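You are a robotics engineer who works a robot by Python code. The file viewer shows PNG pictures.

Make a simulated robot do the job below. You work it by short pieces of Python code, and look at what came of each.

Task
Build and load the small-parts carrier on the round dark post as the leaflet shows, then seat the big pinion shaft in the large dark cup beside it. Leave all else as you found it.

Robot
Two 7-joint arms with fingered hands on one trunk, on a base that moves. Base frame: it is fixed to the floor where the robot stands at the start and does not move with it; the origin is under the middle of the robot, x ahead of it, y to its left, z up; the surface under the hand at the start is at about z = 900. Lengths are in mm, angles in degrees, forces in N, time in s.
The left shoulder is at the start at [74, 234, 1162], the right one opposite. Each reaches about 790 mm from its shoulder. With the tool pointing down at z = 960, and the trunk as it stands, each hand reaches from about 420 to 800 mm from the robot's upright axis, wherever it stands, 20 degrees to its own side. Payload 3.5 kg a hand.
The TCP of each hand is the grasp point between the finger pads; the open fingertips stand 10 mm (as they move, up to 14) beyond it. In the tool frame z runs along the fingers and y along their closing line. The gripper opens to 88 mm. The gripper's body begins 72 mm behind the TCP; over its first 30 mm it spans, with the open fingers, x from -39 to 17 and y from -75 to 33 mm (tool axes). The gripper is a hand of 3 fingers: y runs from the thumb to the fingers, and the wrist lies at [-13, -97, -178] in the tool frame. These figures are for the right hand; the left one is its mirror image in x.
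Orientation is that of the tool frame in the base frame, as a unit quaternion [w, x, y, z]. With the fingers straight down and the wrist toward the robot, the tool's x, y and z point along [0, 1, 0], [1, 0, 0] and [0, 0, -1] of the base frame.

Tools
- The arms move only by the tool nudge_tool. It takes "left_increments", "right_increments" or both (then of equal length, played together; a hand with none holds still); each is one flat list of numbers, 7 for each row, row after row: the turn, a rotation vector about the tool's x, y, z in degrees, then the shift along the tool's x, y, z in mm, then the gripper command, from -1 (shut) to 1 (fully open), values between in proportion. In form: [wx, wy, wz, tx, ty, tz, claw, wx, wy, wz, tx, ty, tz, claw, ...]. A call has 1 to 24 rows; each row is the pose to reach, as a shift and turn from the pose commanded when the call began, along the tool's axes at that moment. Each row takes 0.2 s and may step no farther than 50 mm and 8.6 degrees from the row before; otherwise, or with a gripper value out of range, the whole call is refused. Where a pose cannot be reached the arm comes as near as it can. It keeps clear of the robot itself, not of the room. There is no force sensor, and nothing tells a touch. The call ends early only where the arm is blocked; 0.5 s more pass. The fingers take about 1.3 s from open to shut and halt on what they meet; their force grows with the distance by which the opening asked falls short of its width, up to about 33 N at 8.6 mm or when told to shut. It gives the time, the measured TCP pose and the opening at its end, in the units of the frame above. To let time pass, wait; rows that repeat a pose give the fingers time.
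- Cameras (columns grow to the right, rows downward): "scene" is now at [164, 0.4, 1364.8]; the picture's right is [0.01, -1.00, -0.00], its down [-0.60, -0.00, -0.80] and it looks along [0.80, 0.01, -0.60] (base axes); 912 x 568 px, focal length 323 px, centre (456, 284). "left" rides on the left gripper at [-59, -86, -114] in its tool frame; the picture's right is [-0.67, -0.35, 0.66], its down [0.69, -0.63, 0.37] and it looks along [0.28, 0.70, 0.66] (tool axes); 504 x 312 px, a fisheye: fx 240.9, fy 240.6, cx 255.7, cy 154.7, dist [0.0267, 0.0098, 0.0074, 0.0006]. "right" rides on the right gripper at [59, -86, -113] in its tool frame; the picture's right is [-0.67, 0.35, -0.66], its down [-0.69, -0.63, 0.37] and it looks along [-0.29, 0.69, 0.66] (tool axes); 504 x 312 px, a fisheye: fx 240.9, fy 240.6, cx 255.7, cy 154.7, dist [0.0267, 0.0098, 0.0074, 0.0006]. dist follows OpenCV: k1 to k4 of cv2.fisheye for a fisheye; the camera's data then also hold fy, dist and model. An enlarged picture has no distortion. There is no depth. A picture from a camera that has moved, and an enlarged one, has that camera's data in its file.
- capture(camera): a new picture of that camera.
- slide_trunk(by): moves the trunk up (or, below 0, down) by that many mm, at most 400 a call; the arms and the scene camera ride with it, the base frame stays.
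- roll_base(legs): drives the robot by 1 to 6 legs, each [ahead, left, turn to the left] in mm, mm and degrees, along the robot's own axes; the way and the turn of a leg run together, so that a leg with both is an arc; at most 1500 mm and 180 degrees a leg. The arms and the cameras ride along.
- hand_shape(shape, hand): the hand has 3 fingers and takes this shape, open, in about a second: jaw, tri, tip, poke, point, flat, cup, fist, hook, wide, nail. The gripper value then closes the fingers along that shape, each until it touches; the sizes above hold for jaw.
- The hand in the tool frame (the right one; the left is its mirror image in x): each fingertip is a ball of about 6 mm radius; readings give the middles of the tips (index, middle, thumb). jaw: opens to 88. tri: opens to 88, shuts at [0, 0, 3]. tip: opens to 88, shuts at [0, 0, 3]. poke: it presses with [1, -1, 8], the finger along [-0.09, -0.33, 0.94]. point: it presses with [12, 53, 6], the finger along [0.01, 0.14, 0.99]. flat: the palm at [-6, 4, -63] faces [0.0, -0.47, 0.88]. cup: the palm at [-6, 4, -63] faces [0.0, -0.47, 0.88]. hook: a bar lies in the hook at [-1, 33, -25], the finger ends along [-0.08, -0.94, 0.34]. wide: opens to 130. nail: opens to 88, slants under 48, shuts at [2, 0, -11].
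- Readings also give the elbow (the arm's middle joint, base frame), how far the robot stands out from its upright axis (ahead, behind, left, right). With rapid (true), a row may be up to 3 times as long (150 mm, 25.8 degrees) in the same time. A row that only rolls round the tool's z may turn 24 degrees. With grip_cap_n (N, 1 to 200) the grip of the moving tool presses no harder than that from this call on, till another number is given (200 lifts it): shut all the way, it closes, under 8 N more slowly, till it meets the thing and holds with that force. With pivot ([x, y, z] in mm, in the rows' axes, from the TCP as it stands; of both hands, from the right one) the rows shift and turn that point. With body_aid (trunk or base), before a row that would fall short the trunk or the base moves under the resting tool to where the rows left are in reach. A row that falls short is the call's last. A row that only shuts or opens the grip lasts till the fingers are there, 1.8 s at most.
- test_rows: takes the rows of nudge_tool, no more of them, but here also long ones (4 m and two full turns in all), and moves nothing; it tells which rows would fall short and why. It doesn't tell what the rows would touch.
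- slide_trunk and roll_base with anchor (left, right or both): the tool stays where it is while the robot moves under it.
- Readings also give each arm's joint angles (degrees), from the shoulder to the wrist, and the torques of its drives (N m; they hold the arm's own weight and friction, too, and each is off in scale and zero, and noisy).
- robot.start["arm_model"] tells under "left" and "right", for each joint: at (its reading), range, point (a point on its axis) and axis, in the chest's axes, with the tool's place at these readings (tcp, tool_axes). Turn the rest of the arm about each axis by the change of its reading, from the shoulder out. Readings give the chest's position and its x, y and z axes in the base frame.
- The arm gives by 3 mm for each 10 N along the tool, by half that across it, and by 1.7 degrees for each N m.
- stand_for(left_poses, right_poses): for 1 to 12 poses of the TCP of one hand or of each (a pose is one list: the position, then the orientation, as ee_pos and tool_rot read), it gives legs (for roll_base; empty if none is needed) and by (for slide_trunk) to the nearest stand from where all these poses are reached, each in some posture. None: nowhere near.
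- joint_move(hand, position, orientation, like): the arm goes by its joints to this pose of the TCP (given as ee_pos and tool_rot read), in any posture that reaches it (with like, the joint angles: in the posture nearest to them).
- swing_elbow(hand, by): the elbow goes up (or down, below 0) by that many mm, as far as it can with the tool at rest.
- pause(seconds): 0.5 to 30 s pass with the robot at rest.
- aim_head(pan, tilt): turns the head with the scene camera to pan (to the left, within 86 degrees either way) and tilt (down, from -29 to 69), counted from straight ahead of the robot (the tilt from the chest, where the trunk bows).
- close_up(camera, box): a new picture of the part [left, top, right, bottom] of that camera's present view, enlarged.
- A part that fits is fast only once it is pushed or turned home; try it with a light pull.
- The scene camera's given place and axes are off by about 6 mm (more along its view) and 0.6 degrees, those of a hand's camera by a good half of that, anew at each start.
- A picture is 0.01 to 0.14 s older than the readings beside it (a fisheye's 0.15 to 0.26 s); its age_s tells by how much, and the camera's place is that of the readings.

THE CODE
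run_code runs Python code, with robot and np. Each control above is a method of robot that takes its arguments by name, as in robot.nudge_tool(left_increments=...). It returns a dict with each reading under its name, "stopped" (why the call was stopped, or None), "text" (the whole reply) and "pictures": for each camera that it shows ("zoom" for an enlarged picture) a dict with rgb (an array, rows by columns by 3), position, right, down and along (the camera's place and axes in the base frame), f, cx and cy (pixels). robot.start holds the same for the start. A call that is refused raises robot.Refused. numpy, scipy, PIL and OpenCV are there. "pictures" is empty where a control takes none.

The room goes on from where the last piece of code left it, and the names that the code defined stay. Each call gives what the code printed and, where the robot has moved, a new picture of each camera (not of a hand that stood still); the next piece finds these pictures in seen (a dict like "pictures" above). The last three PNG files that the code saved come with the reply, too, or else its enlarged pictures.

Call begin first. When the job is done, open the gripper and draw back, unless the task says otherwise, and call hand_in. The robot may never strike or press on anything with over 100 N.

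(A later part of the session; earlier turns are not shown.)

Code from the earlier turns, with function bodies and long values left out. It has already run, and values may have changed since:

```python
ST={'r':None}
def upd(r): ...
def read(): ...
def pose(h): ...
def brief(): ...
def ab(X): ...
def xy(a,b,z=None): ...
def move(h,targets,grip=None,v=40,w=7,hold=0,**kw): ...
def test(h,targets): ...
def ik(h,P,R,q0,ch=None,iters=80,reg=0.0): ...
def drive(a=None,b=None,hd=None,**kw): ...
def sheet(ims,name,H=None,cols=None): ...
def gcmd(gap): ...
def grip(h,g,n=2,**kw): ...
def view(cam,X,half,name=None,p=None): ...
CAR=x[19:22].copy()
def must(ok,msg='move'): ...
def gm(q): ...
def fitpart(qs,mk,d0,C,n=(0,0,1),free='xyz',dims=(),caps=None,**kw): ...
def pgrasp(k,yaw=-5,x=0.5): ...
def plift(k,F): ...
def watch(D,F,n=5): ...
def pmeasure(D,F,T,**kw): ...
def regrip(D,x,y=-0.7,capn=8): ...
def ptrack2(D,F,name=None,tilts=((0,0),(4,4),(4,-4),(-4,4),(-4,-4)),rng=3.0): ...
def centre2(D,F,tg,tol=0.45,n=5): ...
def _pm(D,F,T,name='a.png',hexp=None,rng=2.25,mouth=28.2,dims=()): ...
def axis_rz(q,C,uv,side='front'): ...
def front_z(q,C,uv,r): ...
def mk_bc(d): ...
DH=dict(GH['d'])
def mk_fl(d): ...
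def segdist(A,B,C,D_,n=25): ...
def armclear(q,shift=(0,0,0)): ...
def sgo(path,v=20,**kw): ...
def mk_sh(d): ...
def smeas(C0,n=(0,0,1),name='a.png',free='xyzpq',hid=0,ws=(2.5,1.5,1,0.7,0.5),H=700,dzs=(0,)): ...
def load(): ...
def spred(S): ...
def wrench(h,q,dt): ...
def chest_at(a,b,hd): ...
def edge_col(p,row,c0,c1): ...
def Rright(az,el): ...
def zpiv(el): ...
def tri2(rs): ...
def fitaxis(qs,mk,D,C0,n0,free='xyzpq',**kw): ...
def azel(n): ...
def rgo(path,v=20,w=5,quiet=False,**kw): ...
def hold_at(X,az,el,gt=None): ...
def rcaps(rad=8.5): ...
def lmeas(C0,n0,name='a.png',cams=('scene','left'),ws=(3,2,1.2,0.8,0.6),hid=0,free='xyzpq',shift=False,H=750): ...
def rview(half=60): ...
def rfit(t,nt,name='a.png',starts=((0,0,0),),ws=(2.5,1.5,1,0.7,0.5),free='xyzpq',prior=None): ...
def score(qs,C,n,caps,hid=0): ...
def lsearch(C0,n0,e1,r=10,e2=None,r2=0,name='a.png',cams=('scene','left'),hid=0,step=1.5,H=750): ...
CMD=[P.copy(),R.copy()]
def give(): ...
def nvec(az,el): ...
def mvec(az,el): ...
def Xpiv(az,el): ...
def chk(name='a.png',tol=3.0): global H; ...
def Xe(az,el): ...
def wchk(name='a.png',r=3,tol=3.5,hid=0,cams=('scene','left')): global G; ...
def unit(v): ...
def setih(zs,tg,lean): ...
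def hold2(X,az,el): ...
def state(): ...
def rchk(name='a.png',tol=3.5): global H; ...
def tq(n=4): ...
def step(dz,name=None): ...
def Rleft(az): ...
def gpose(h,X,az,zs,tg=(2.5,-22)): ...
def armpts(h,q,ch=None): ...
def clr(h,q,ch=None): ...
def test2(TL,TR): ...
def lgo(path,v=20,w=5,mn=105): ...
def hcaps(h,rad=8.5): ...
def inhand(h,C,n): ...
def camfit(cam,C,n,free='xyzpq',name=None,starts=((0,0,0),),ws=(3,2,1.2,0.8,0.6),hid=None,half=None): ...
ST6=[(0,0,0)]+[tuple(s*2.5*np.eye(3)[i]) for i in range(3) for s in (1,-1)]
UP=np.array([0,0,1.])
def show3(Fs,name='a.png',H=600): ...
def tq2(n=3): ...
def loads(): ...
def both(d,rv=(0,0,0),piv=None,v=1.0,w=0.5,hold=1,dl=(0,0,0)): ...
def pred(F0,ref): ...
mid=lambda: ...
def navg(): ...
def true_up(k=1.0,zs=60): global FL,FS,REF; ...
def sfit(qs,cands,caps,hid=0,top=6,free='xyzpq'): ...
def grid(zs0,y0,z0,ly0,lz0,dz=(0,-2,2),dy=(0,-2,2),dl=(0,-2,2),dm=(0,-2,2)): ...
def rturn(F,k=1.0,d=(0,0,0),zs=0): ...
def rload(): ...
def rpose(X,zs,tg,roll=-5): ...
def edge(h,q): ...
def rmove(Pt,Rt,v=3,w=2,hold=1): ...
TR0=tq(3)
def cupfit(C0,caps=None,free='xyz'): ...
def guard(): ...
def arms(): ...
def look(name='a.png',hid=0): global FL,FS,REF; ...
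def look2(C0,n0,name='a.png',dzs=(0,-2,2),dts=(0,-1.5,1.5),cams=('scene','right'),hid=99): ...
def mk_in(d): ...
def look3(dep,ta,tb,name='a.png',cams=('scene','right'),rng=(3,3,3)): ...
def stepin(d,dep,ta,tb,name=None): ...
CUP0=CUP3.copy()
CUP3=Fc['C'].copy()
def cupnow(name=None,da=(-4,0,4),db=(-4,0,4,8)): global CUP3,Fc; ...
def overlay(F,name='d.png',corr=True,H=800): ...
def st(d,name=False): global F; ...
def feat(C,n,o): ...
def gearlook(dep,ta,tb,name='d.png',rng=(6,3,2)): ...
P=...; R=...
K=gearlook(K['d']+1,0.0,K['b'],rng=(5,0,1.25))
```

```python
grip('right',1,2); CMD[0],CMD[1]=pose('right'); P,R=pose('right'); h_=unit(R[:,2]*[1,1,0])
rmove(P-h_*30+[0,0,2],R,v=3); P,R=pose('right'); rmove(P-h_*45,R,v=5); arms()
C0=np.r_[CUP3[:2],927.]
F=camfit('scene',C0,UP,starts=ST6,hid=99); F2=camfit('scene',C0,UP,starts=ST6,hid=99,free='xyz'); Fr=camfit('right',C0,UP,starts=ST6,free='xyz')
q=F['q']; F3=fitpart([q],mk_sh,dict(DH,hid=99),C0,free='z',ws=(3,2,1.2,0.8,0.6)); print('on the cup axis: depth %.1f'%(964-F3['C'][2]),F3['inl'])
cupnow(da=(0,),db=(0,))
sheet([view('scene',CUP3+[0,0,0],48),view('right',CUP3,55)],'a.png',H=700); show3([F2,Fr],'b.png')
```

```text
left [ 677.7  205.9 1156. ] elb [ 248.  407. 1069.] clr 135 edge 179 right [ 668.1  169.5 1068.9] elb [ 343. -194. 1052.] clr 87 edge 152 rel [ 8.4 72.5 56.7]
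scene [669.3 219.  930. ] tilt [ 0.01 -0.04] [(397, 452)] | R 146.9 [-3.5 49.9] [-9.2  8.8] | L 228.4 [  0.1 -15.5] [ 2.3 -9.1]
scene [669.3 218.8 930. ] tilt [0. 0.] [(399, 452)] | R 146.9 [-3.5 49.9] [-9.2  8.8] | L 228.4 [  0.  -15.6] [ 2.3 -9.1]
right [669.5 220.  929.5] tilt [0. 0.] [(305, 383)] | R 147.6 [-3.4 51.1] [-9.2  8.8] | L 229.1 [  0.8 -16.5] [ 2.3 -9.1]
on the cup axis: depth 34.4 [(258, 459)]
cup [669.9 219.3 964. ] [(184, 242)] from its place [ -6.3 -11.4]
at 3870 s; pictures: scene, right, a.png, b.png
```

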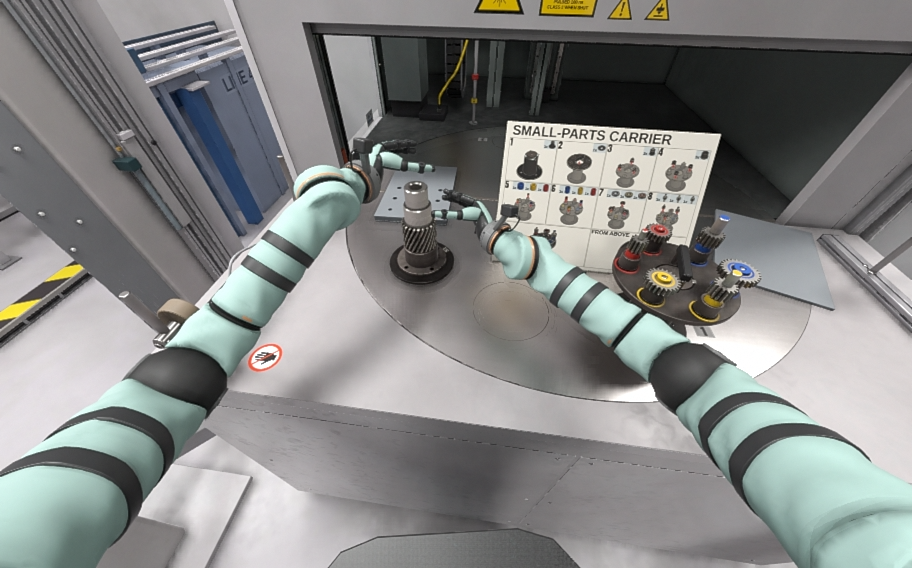

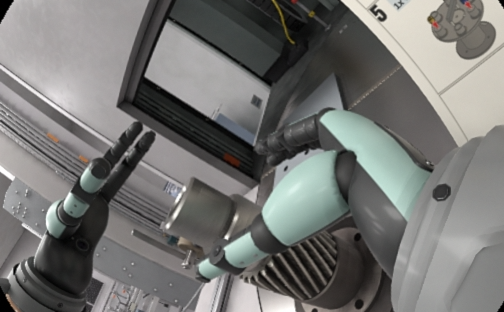

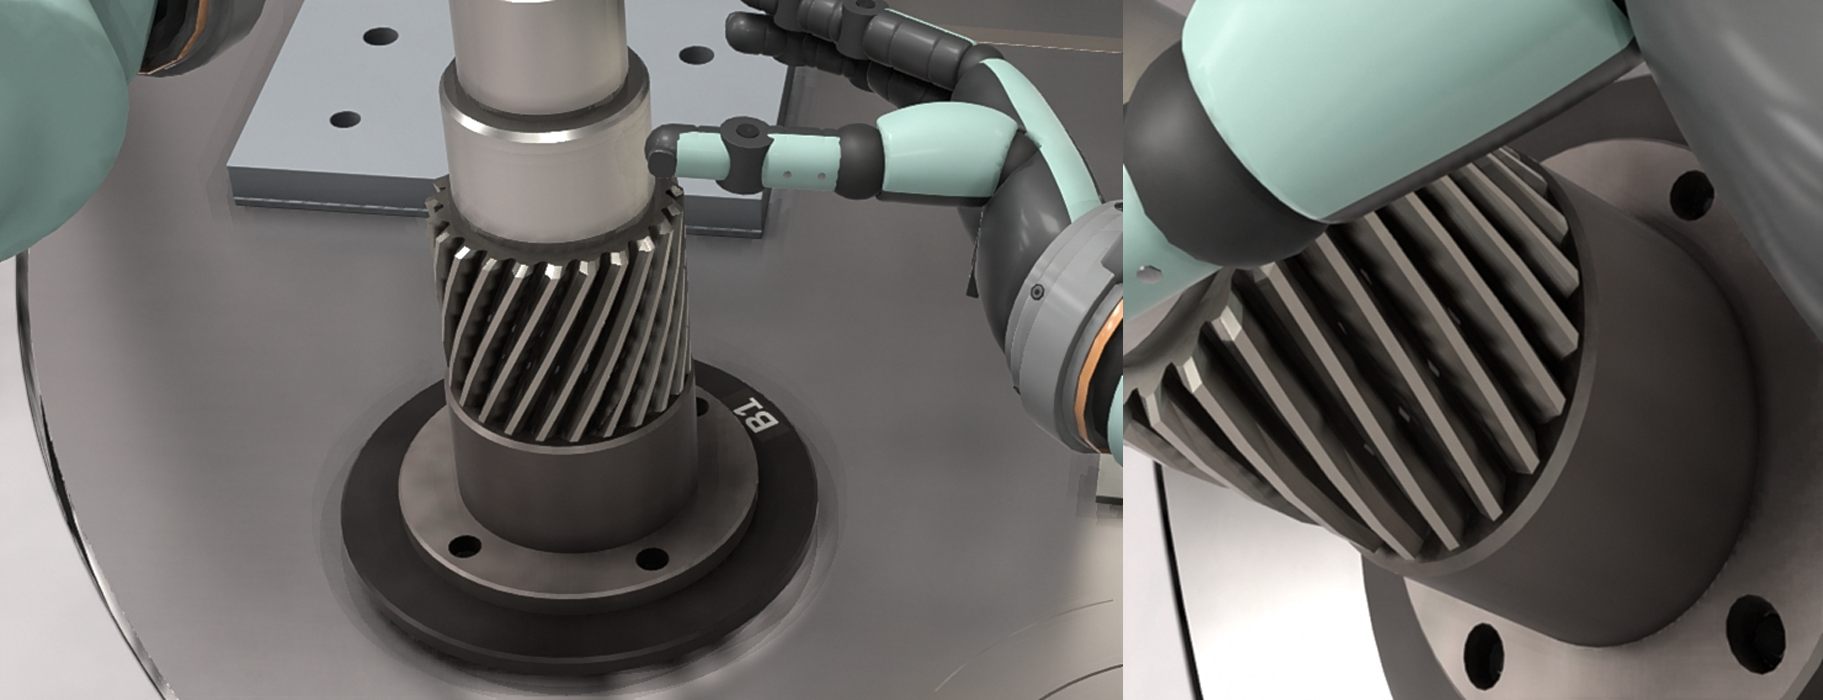

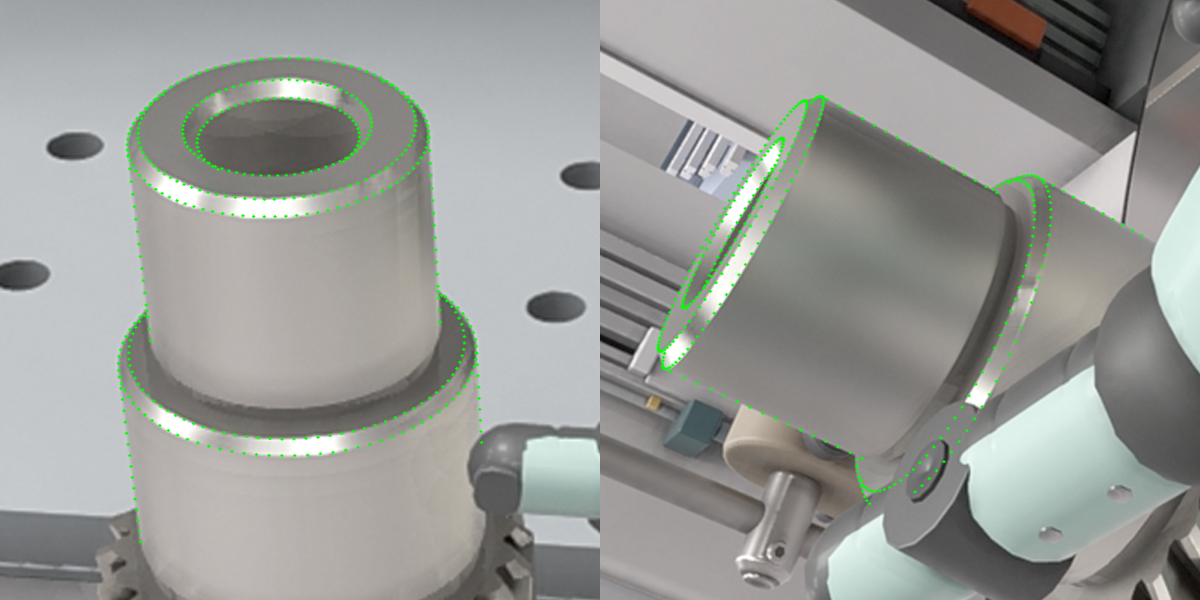

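```python
u=unit((CUP0-CUP3)*[1,1,0]); print(ab(u))
def pk(gap,z=945,az=72,el=55):
    R=Rright(az,el); tip=np.r_[CUP3[:2],z]-u*(37.6+6+gap); return tip-R@np.array([1.5,1,2.4]),R
for az in (65,72,78):
    path=[pk(35,1050,az),pk(25,945,az),pk(-16,945,az)]; print(az,test('right',path).split('\n')[0]); q=np.array(ST['r']['right_joint angles'])
    for tg in path:
        q,e=ik('right',*tg,q); print('   ',q.round(),round(e),ab(armpts('right',q)[3]).round(),edge('right',q),clr('right',q))
```

```text
[0.48 0.88 0.  ]
65 right hand would fall short: row 1, 2, 3 (row 1: joint 5 at its end (1 is at the shoulder); short by 28.0 mm and 29.0 degrees; another posture of the arm reaches the last pose; with body_aid the robot looks for a place from which the rows are in reach)
    [ 112.   37. -119.   91. -161.   49.  -13.] 25 [ 381. -161. 1328.] 312 159
    [ 119.    1. -144.   78. -161.   35.   43.] 39 [ 331.   12. 1300.] 206 276
    [ 113.    0. -144.   65. -161.   31.   40.] 17 [ 340.    8. 1268.] 220 261
72 right hand would fall short: row 1, 2, 3 (row 1: joint 5 at its end (1 is at the shoulder); short by 24.0 mm and 22.0 degrees; another posture of the arm reaches the last pose; with body_aid the robot looks for a place from which the rows are in reach)
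    [  99.   45. -105.   90. -161.   40.  -29.] 25 [ 388. -213. 1281.] 317 108
    [  79.   38.  -91.   75. -161.   33.  -43.] 48 [ 389. -210. 1175.] 257 63
    [  90.   27. -107.   64. -161.   31.  -25.] 28 [ 394. -137. 1202.] 268 108
78 right hand would fall short: row 1, 2, 3 (row 1: joint 5 at its end (1 is at the shoulder); short by 8.0 mm and 7.0 degrees; another posture of the arm reaches the last pose; with body_aid the robot looks for a place from which the rows are in reach)
    [  77.   44.  -74.   89. -161.   45.  -61.] 4 [ 385. -239. 1184.] 288 67
    [  52.   28.  -47.   74. -161.   40.  -94.] 24 [ 338. -213. 1049.] 147 88
    [  64.   24.  -60.   62. -161.   33.  -79.] 12 [ 364. -165. 1088.] 191 103
at 3870 s; pictures: scene
```

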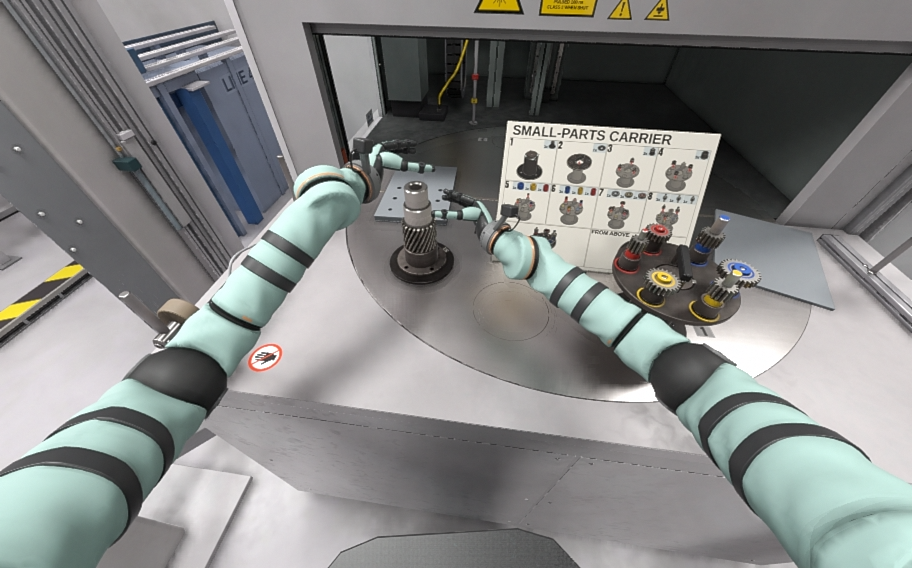

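```python
def pk(gap,z=1000,az=84,el=82):
    R=Rright(az,el); tip=np.r_[CUP3[:2],z]-u*(36.3+6+gap); return tip-R@np.array([1.5,1,2.4]),R
for az,el,z in ((84,82,1000),(80,84,1005),(82,88,1010),(86,78,995)):
    path=[pk(28,1050,az,el),pk(22,z,az,el),pk(-16,z,az,el)]; print(az,el,z,test('right',path).split('\n')[0][:150]); q=np.array(ST['r']['right_joint angles'])
    for tg in path:
        q,e=ik('right',*tg,q); W=armpts('right',q); print('   ',q.round(),round(e),ab(W[3]).round(),'wrist z',W[5:,2].round(),edge('right',q),clr('right',q))
```

```text
84 82 1000 every row is in reach
    [  43.   20.  -26.   81. -144.   26. -108.] 0 [ 306. -195. 1006.] wrist z [1061. 1055.] 104 104
    [  43.   20.  -31.   72. -134.   15. -112.] 0 [ 304. -192. 1004.] wrist z [1011. 1005.] 102 107
    [  50.   16.  -35.   62. -128.    9. -112.] 0 [ 324. -161. 1026.] wrist z [1011. 1005.] 123 118
80 84 1005 every row is in reach
    [  40.   14.  -19.   82. -154.   28. -107.] 0 [ 286. -173.  987.] wrist z [1055. 1050.] 89 124
    [  39.   14.  -23.   75. -147.   18. -109.] 0 [ 283. -171.  984.] wrist z [1010. 1005.] 84 127
    [  46.   10.  -25.   64. -144.   13. -109.] 0 [ 303. -141. 1004.] wrist z [1010. 1005.] 101 141
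82 88 1010 every row is in reach
    [  40.   16.  -22.   79. -142.   20. -109.] 0 [ 292. -182.  992.] wrist z [1042. 1041.] 92 116
    [  41.   17.  -29.   72. -133.   10. -111.] 0 [ 295. -185.  995.] wrist z [1002. 1001.] 93 116
    [  49.   15.  -34.   62. -128.    4. -109.] 0 [ 317. -156. 1018.] wrist z [1002. 1001.] 115 126
86 78 995 every row is in reach
    [  46.   24.  -30.   80. -142.   28. -107.] 0 [ 320. -208. 1024.] wrist z [1074. 1064.] 121 92
    [  46.   23.  -35.   72. -133.   17. -112.] 0 [ 315. -201. 1018.] wrist z [1019. 1009.] 115 97
    [  53.   19.  -40.   61. -126.   11. -113.] 0 [ 334. -168. 1039.] wrist z [1019. 1009.] 137 109
at 3870 s; pictures: scene
```

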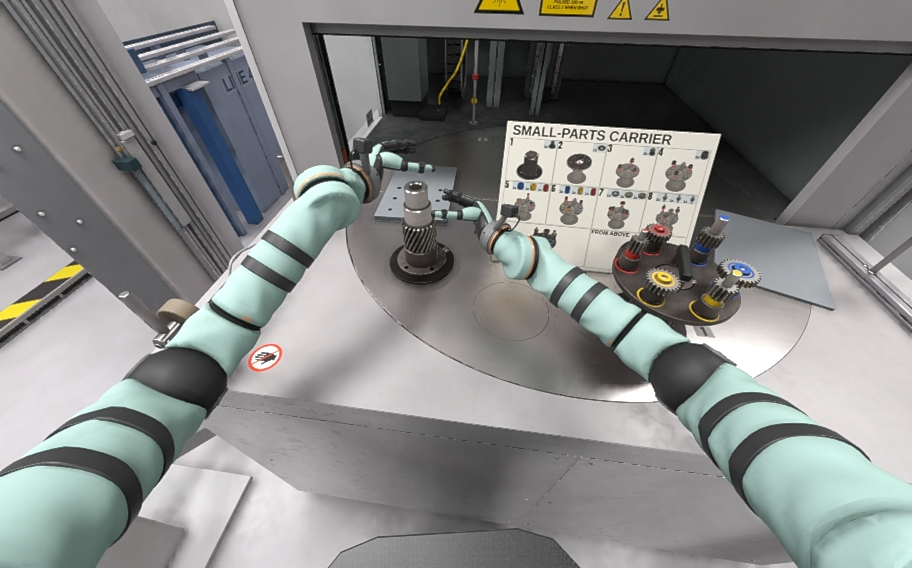

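```python
def vp(dz,z=1000,X=None):
    R=Rright(84,82); X=CUP3 if X is None else X; return np.r_[X[:2],z]-R@np.array([0,0,38.5+dz]),R
grip('right',gcmd(34),2); CMD[0],CMD[1]=pose('right')
rmove(*vp(20,1055),v=3,w=1); rmove(*vp(18,1028),v=3,w=1); rmove(*vp(15),v=3,w=1); arms(); TR0=tq(2)
rmove(*vp(2),v=1.5); rload()
for k in range(5):
    d=(CUP0-CUP3)*[1,1,0]
    if np.linalg.norm(d)<2 or d@u<1.2: break
    P,R=pose('right'); rmove(P+unit(d)*min(4.5,np.linalg.norm(d)),R,v=0.7); w=rload(); cupnow(da=(0,2),db=(0,2,4))
    F=camfit('scene',np.r_[CUP3[:2],930.],UP,starts=ST6,hid=99); must(np.abs(F['n'][:2]).max()<0.02,'tilting'); must(np.linalg.norm(w[:2])<35,'force')
```

```text
left [ 677.7  205.9 1156. ] elb [ 248.  407. 1069.] clr 135 edge 179 right [ 664.4  166.7 1006.6] elb [ 334. -191. 1039.] clr 92 edge 137 rel [ 12.1  75.3 119. ]
  R [ 1.9  1.7 -0. ] 34.4 [[5.4, 22.6, 3.2], [-8.9, 22.5, 3.2], [-0.4, -23.8, 1.9]] [ 666.4  178.5 1004.6]
  R [ 6.5  7.5 -0.6] 35.0 [[5.4, 22.6, 3.2], [-8.9, 22.5, 3.2], [0.4, -24.0, 3.5]] [ 667.9  183.  1006.1]
cup [669.8 219.4 964. ] [(184, 242)] from its place [ -6.4 -11.4]
scene [669.2 219.  929.9] tilt [ 0.02 -0.04] [(410, 459)] | R 71.1 [-2.3 36.3] [ 0.2 -8.1] | L 229.0 [  0.7 -16.1] [ 2.3 -9.1]
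  R [10.7 13.6 -0.6] 33.7 [[4.7, 22.9, 3.2], [-8.9, 22.5, 3.2], [0.1, -24.2, 2.9]] [ 667.9  182.9 1006. ]
cup [670.  219.6 964. ] [(179, 241)] from its place [ -6.2 -11.1]
scene [669.3 219.4 930. ] tilt [ 0.05 -0.04] [(411, 459)] | R 70.8 [-2.  36.8] [ 0.1 -8.2] | L 228.6 [  1.1 -15.8] [ 2.2 -9.1]
  R [14.3 17.  -0.2] 32.2 [[4.7, 22.9, 3.2], [-9.3, 22.8, 3.7], [0.1, -24.2, 2.9]] [ 669.8  186.6 1005.7]
cup [672.6 223.4 964. ] [(179, 236)] from its place [-3.6 -7.4]
scene [671.9 223.3 930. ] tilt [ 0.03 -0.02] [(412, 452)] | R 70.5 [-1.5 37.1] [ 0.  -8.2] | L 228.9 [  5.7 -17.9] [ 2.2 -9.2]
  R [13.5 17.9 -1.8] 31.3 [[4.6, 23.4, 3.7], [-9.2, 23.3, 4.0], [-1.2, -23.0, 3.7]] [ 672.   190.8 1005.5]
cup [674.6 226.1 964. ] [(178, 237)] from its place [-1.6 -4.6]
scene [673.6 226.4 930.1] tilt [ 0.05 -0.01] [(396, 449)] | R 70.3 [-1.9 35.9] [ 0.1 -8.2] | L 229.2 [  8.9 -19.6] [ 2.3 -9.2]
  R [14.1 20.2 -3.2] 34.7 [[5.4, 23.4, 2.6], [-9.1, 23.7, 3.3], [-0.1, -23.7, 1.1]] [ 675.7  193.7 1005.5]
cup [676.2 229.9 964. ] [(184, 238)] from its place [-0.  -0.8]
scene [675.2 230.1 930. ] tilt [0.07 0.01] [(390, 448)] | R 70.2 [-3.9 36.6] [ 0.2 -8.2] | L 231.2 [ 13.7 -23.1] [ 2.3 -9.1]
at 3904 s; pictures: scene, right, 5142_zoom.png, 5149_zoom.png, 5151_zoom.png
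```

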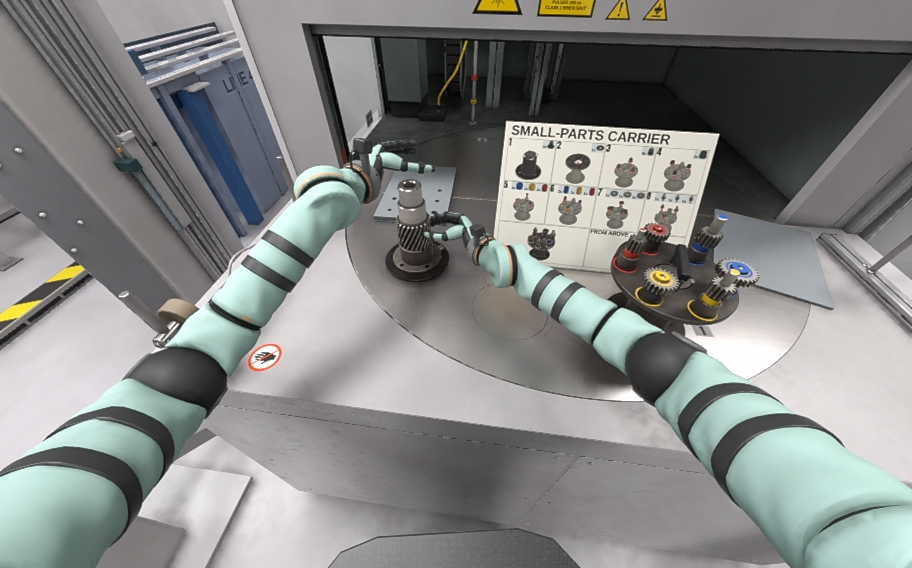

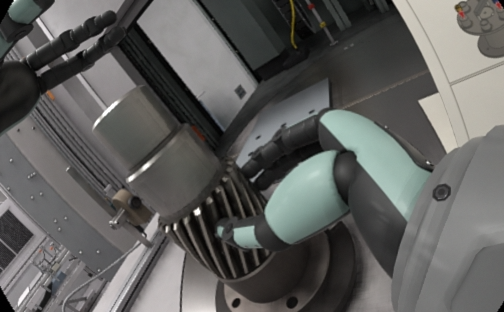

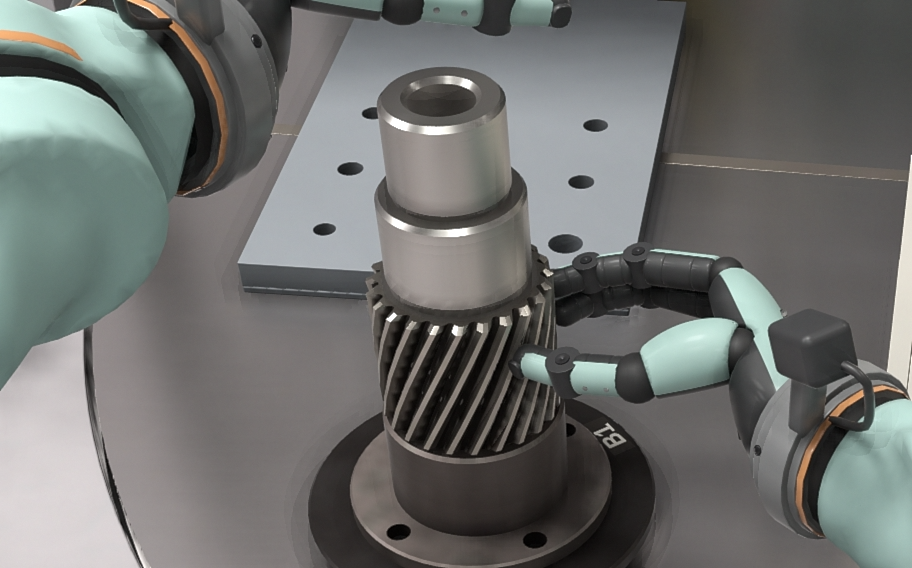

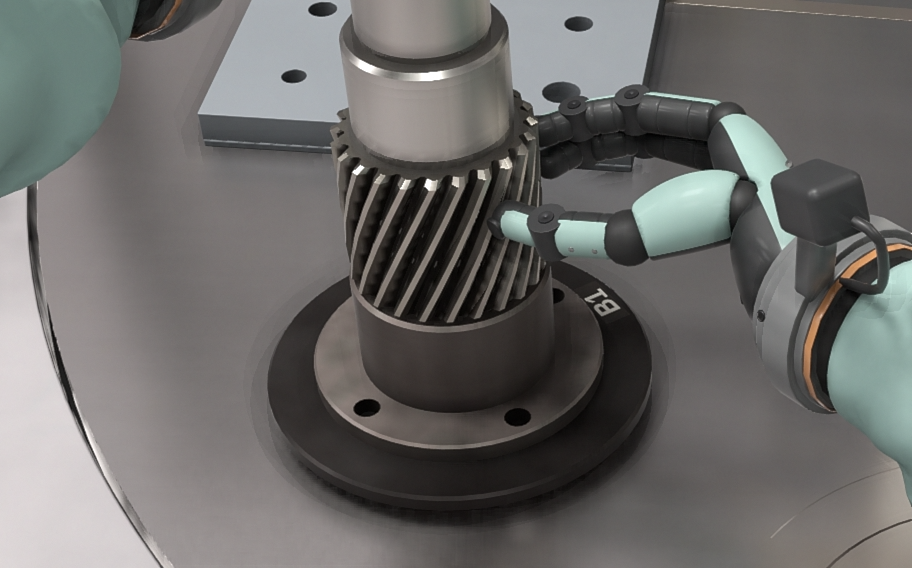

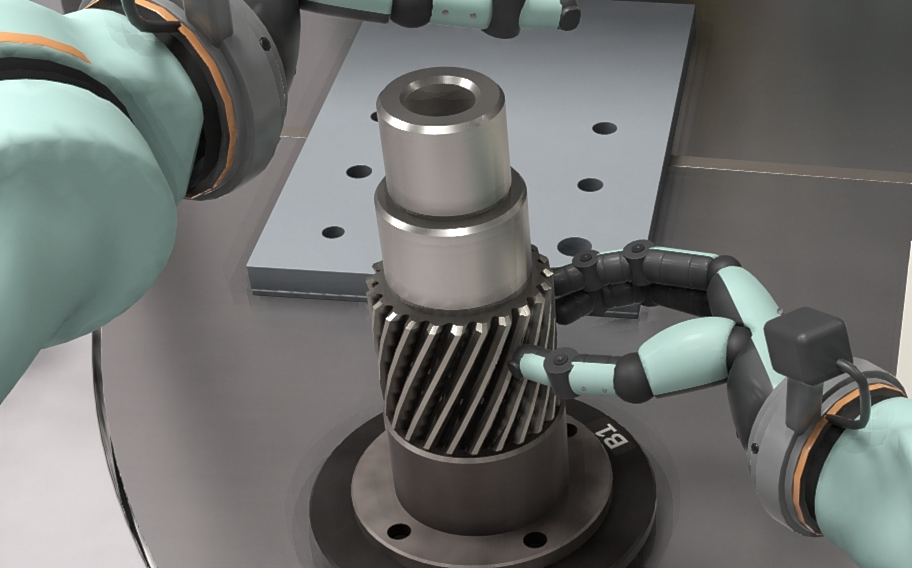

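```python
P,R=pose('right'); rmove(P-u*14,R,v=1.5); P,R=pose('right'); rmove(P-xy(22,22,-25),R,v=4); grip('right',1,2); grip('left',1,2); arms()
P,R=pose('right'); rmove(P+xy(-25,0,45),R,v=5); arms()
P,R=pose('left'); lgo([(P+xy(-30,-20,15),R)],v=5)
drive(-330,55); brief()
```

```text
left [ 677.3  207.5 1156.7] elb [ 248.  407. 1069.] clr 135 edge 180 right [ 646.2  165.5 1029.5] elb [ 319. -195. 1021.] clr 101 edge 118 rel [29.9 78.1 96.8]
 left [ 677.3  207.5 1156.7] elb [ 248.  407. 1069.] clr 135 edge 180 right [ 623.   165.5 1074.9] elb [ 311. -198. 1012.] clr 110 edge 110 rel [53.1 78.1 51.4]
[ 647.  187. 1171.] [53.4, 21.7, -22.0, 88.8, 36.3, -45.8, 111.3] elbow [ 239.  400. 1052.] post 148
drive [] now a,b [-329.41   57.5 ] -4.9 t 3920.2
left [ 355.3   99.5 1171.6] [0.534, 0.456, 0.608, -0.371] gap 82.5 q [53.5, 21.7, -22.1, 88.8, 36.3, -45.8, 111.3] elb [15.8, 411.4, 1053.6]
right [ 325.3   84.7 1075.6] [-0.372, 0.622, 0.43, 0.539] gap 86.2 q [44.3, 21.1, -26.9, 86.6, -154.2, 31.1, -98.4] elb [-71.8, -188.7, 1016.7]
base [-303.3, 140.8, -4.9] chest [-307.5, 139.5, 1213.2] [0.9935, -0.0846, -0.0768] trunk [-289.0, 165.0] out [715.0, 263.0, 369.0, 378.0] t 3920.2
at 3920 s; pictures: scene, right, left
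```

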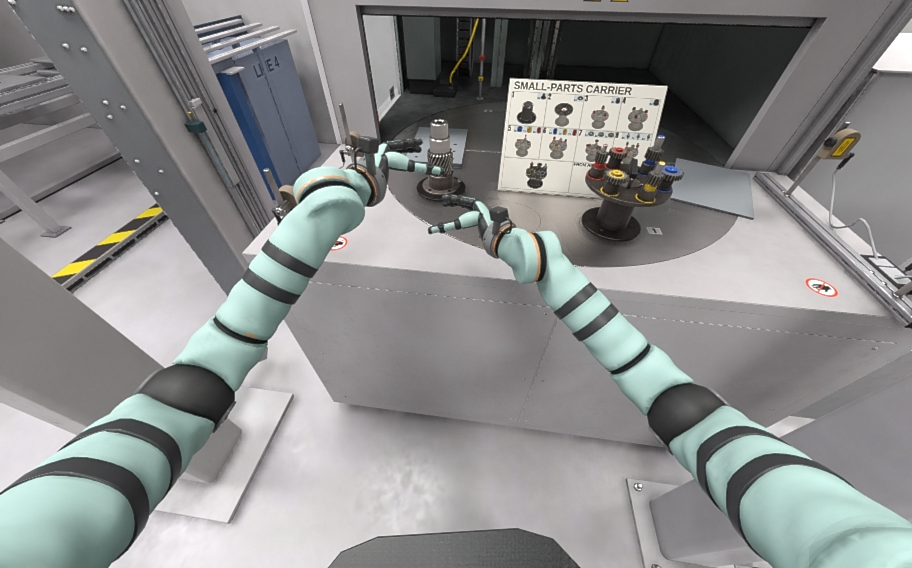

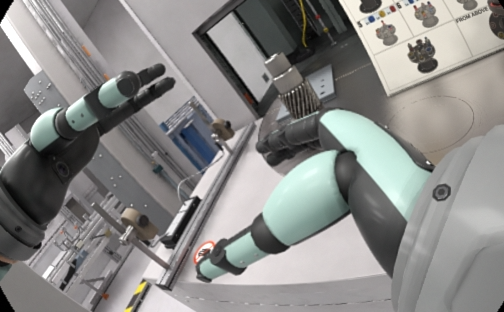

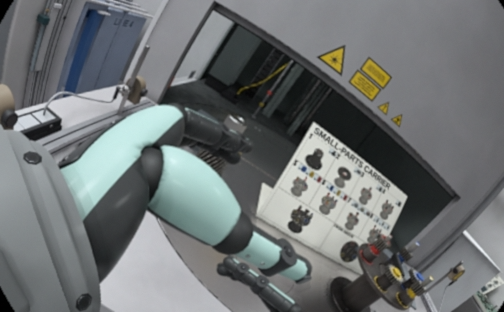

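```python
P,R=pose('right'); tg=(P+xy(-40,0,-95),R); print(test('right',[tg]).split('\n')[0]); must(move('right',[tg],v=8)); read(); print(ab(pose('right')[0]),ab(ST['r']['right_elbow']))
def gam(p,g=0.6): return np.clip(255*(p['rgb']/255.)**g,0,255).astype(np.uint8)
z1=view('right',CUP3+[0,0,5],70); z2=view('right',CUP3+[0,0,40],130); print(ab(z1['position']))
sheet([gam(z1),gam(z2,0.8)],'a.png',H=850)
z3=view('scene',CAR+[0,0,25],105); sheet([gam(z3,0.8)],'b.png',H=1000)
```

```text
every row is in reach
[253.18 166.71 980.1 ] [ -71.23 -198.6   972.  ]
[ 155.98   70.06 1056.  ]
at 3924 s; pictures: scene, right, a.png, b.png
```

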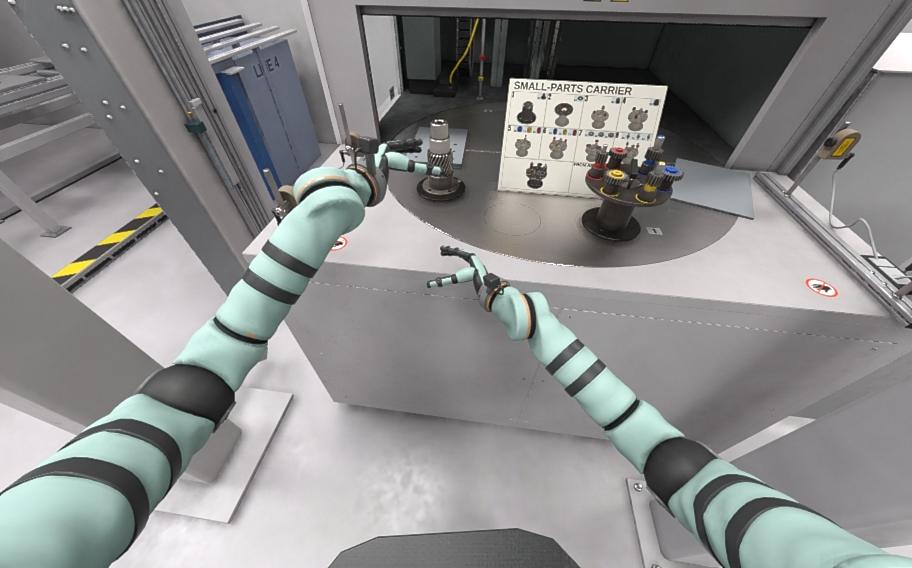

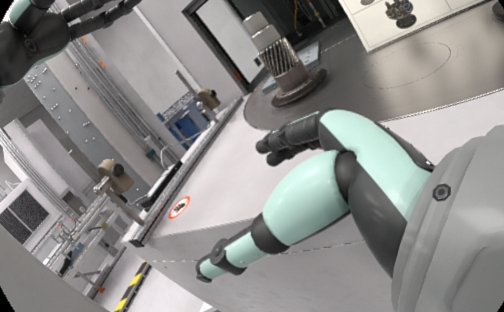

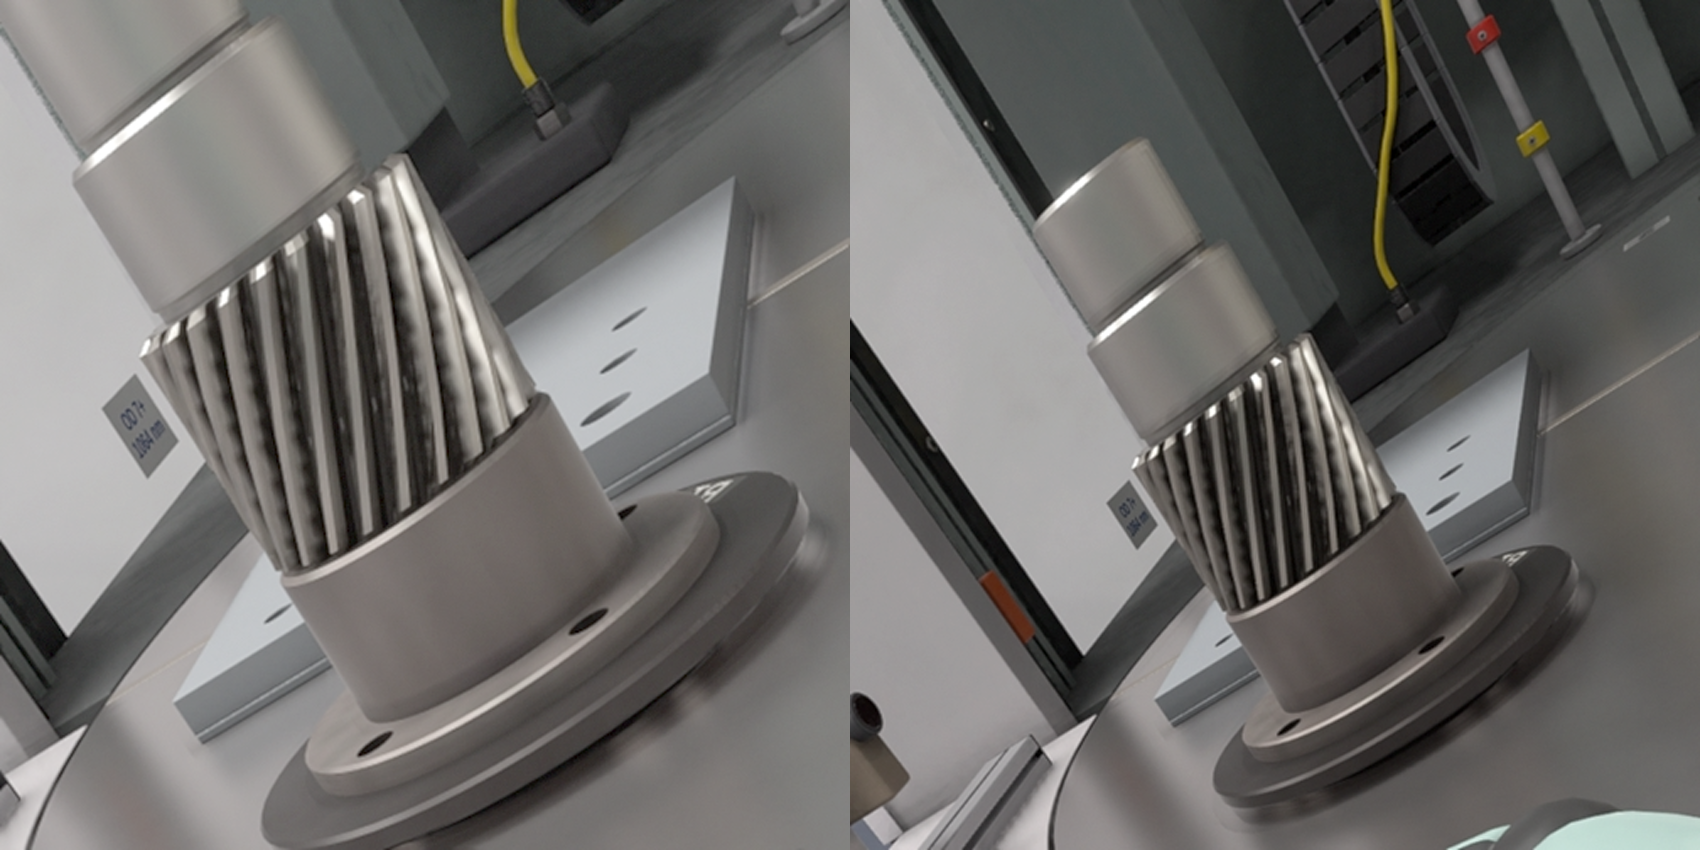

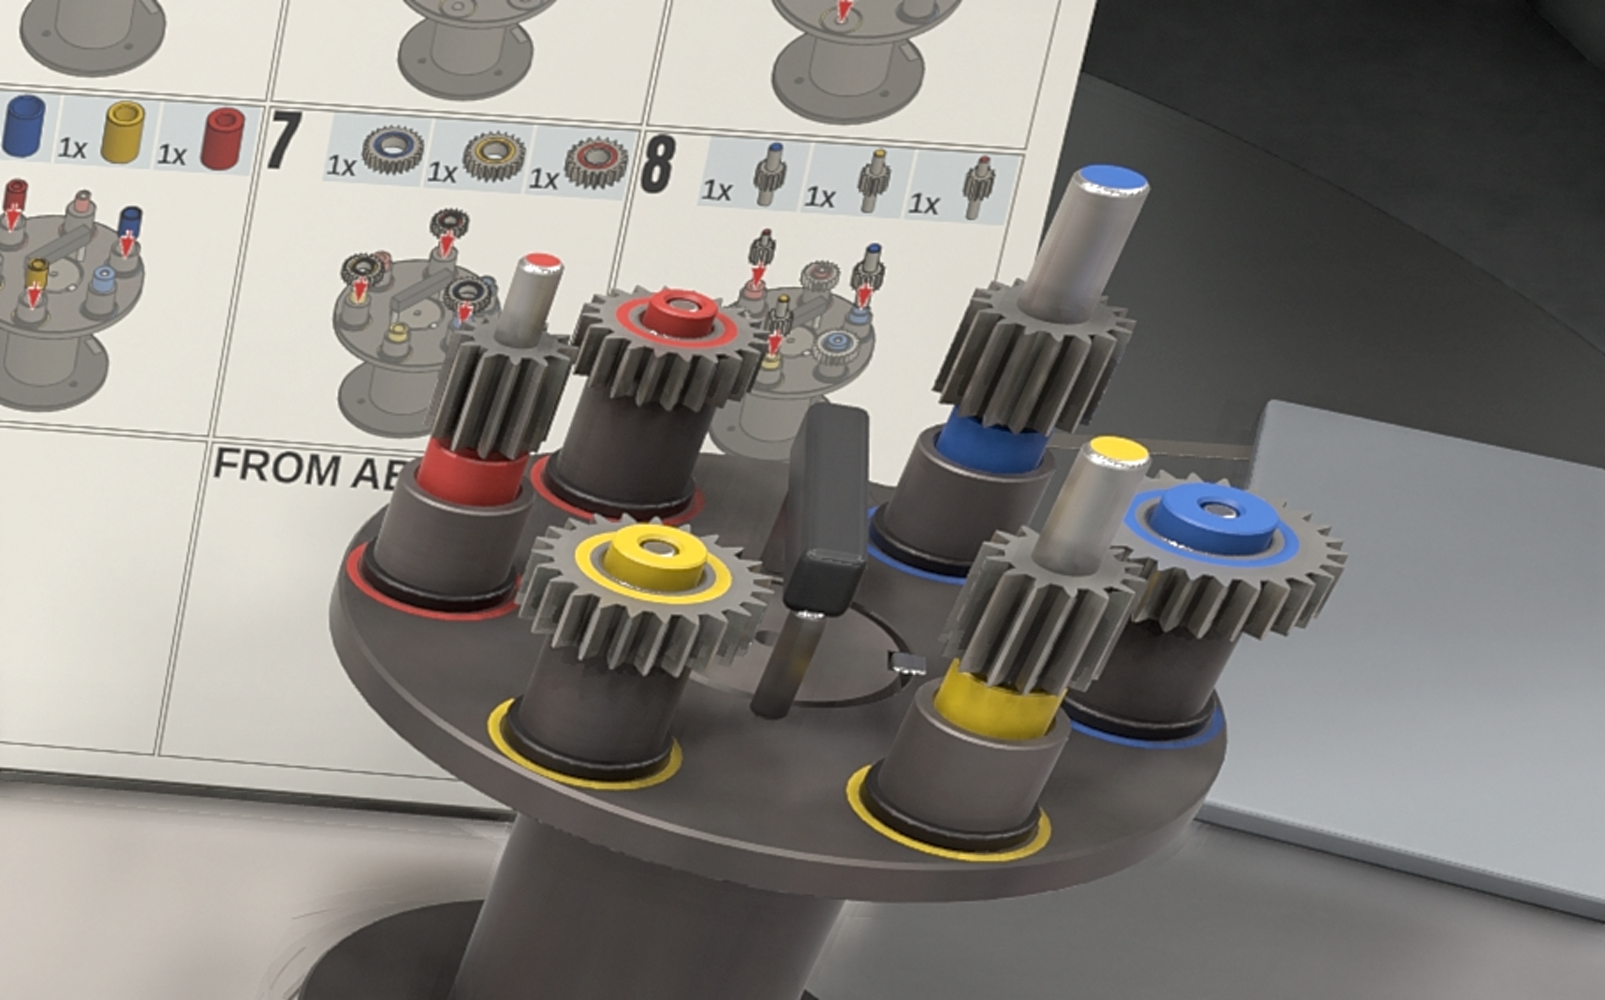

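Request:
hand_in()

```text
Handed in.
```

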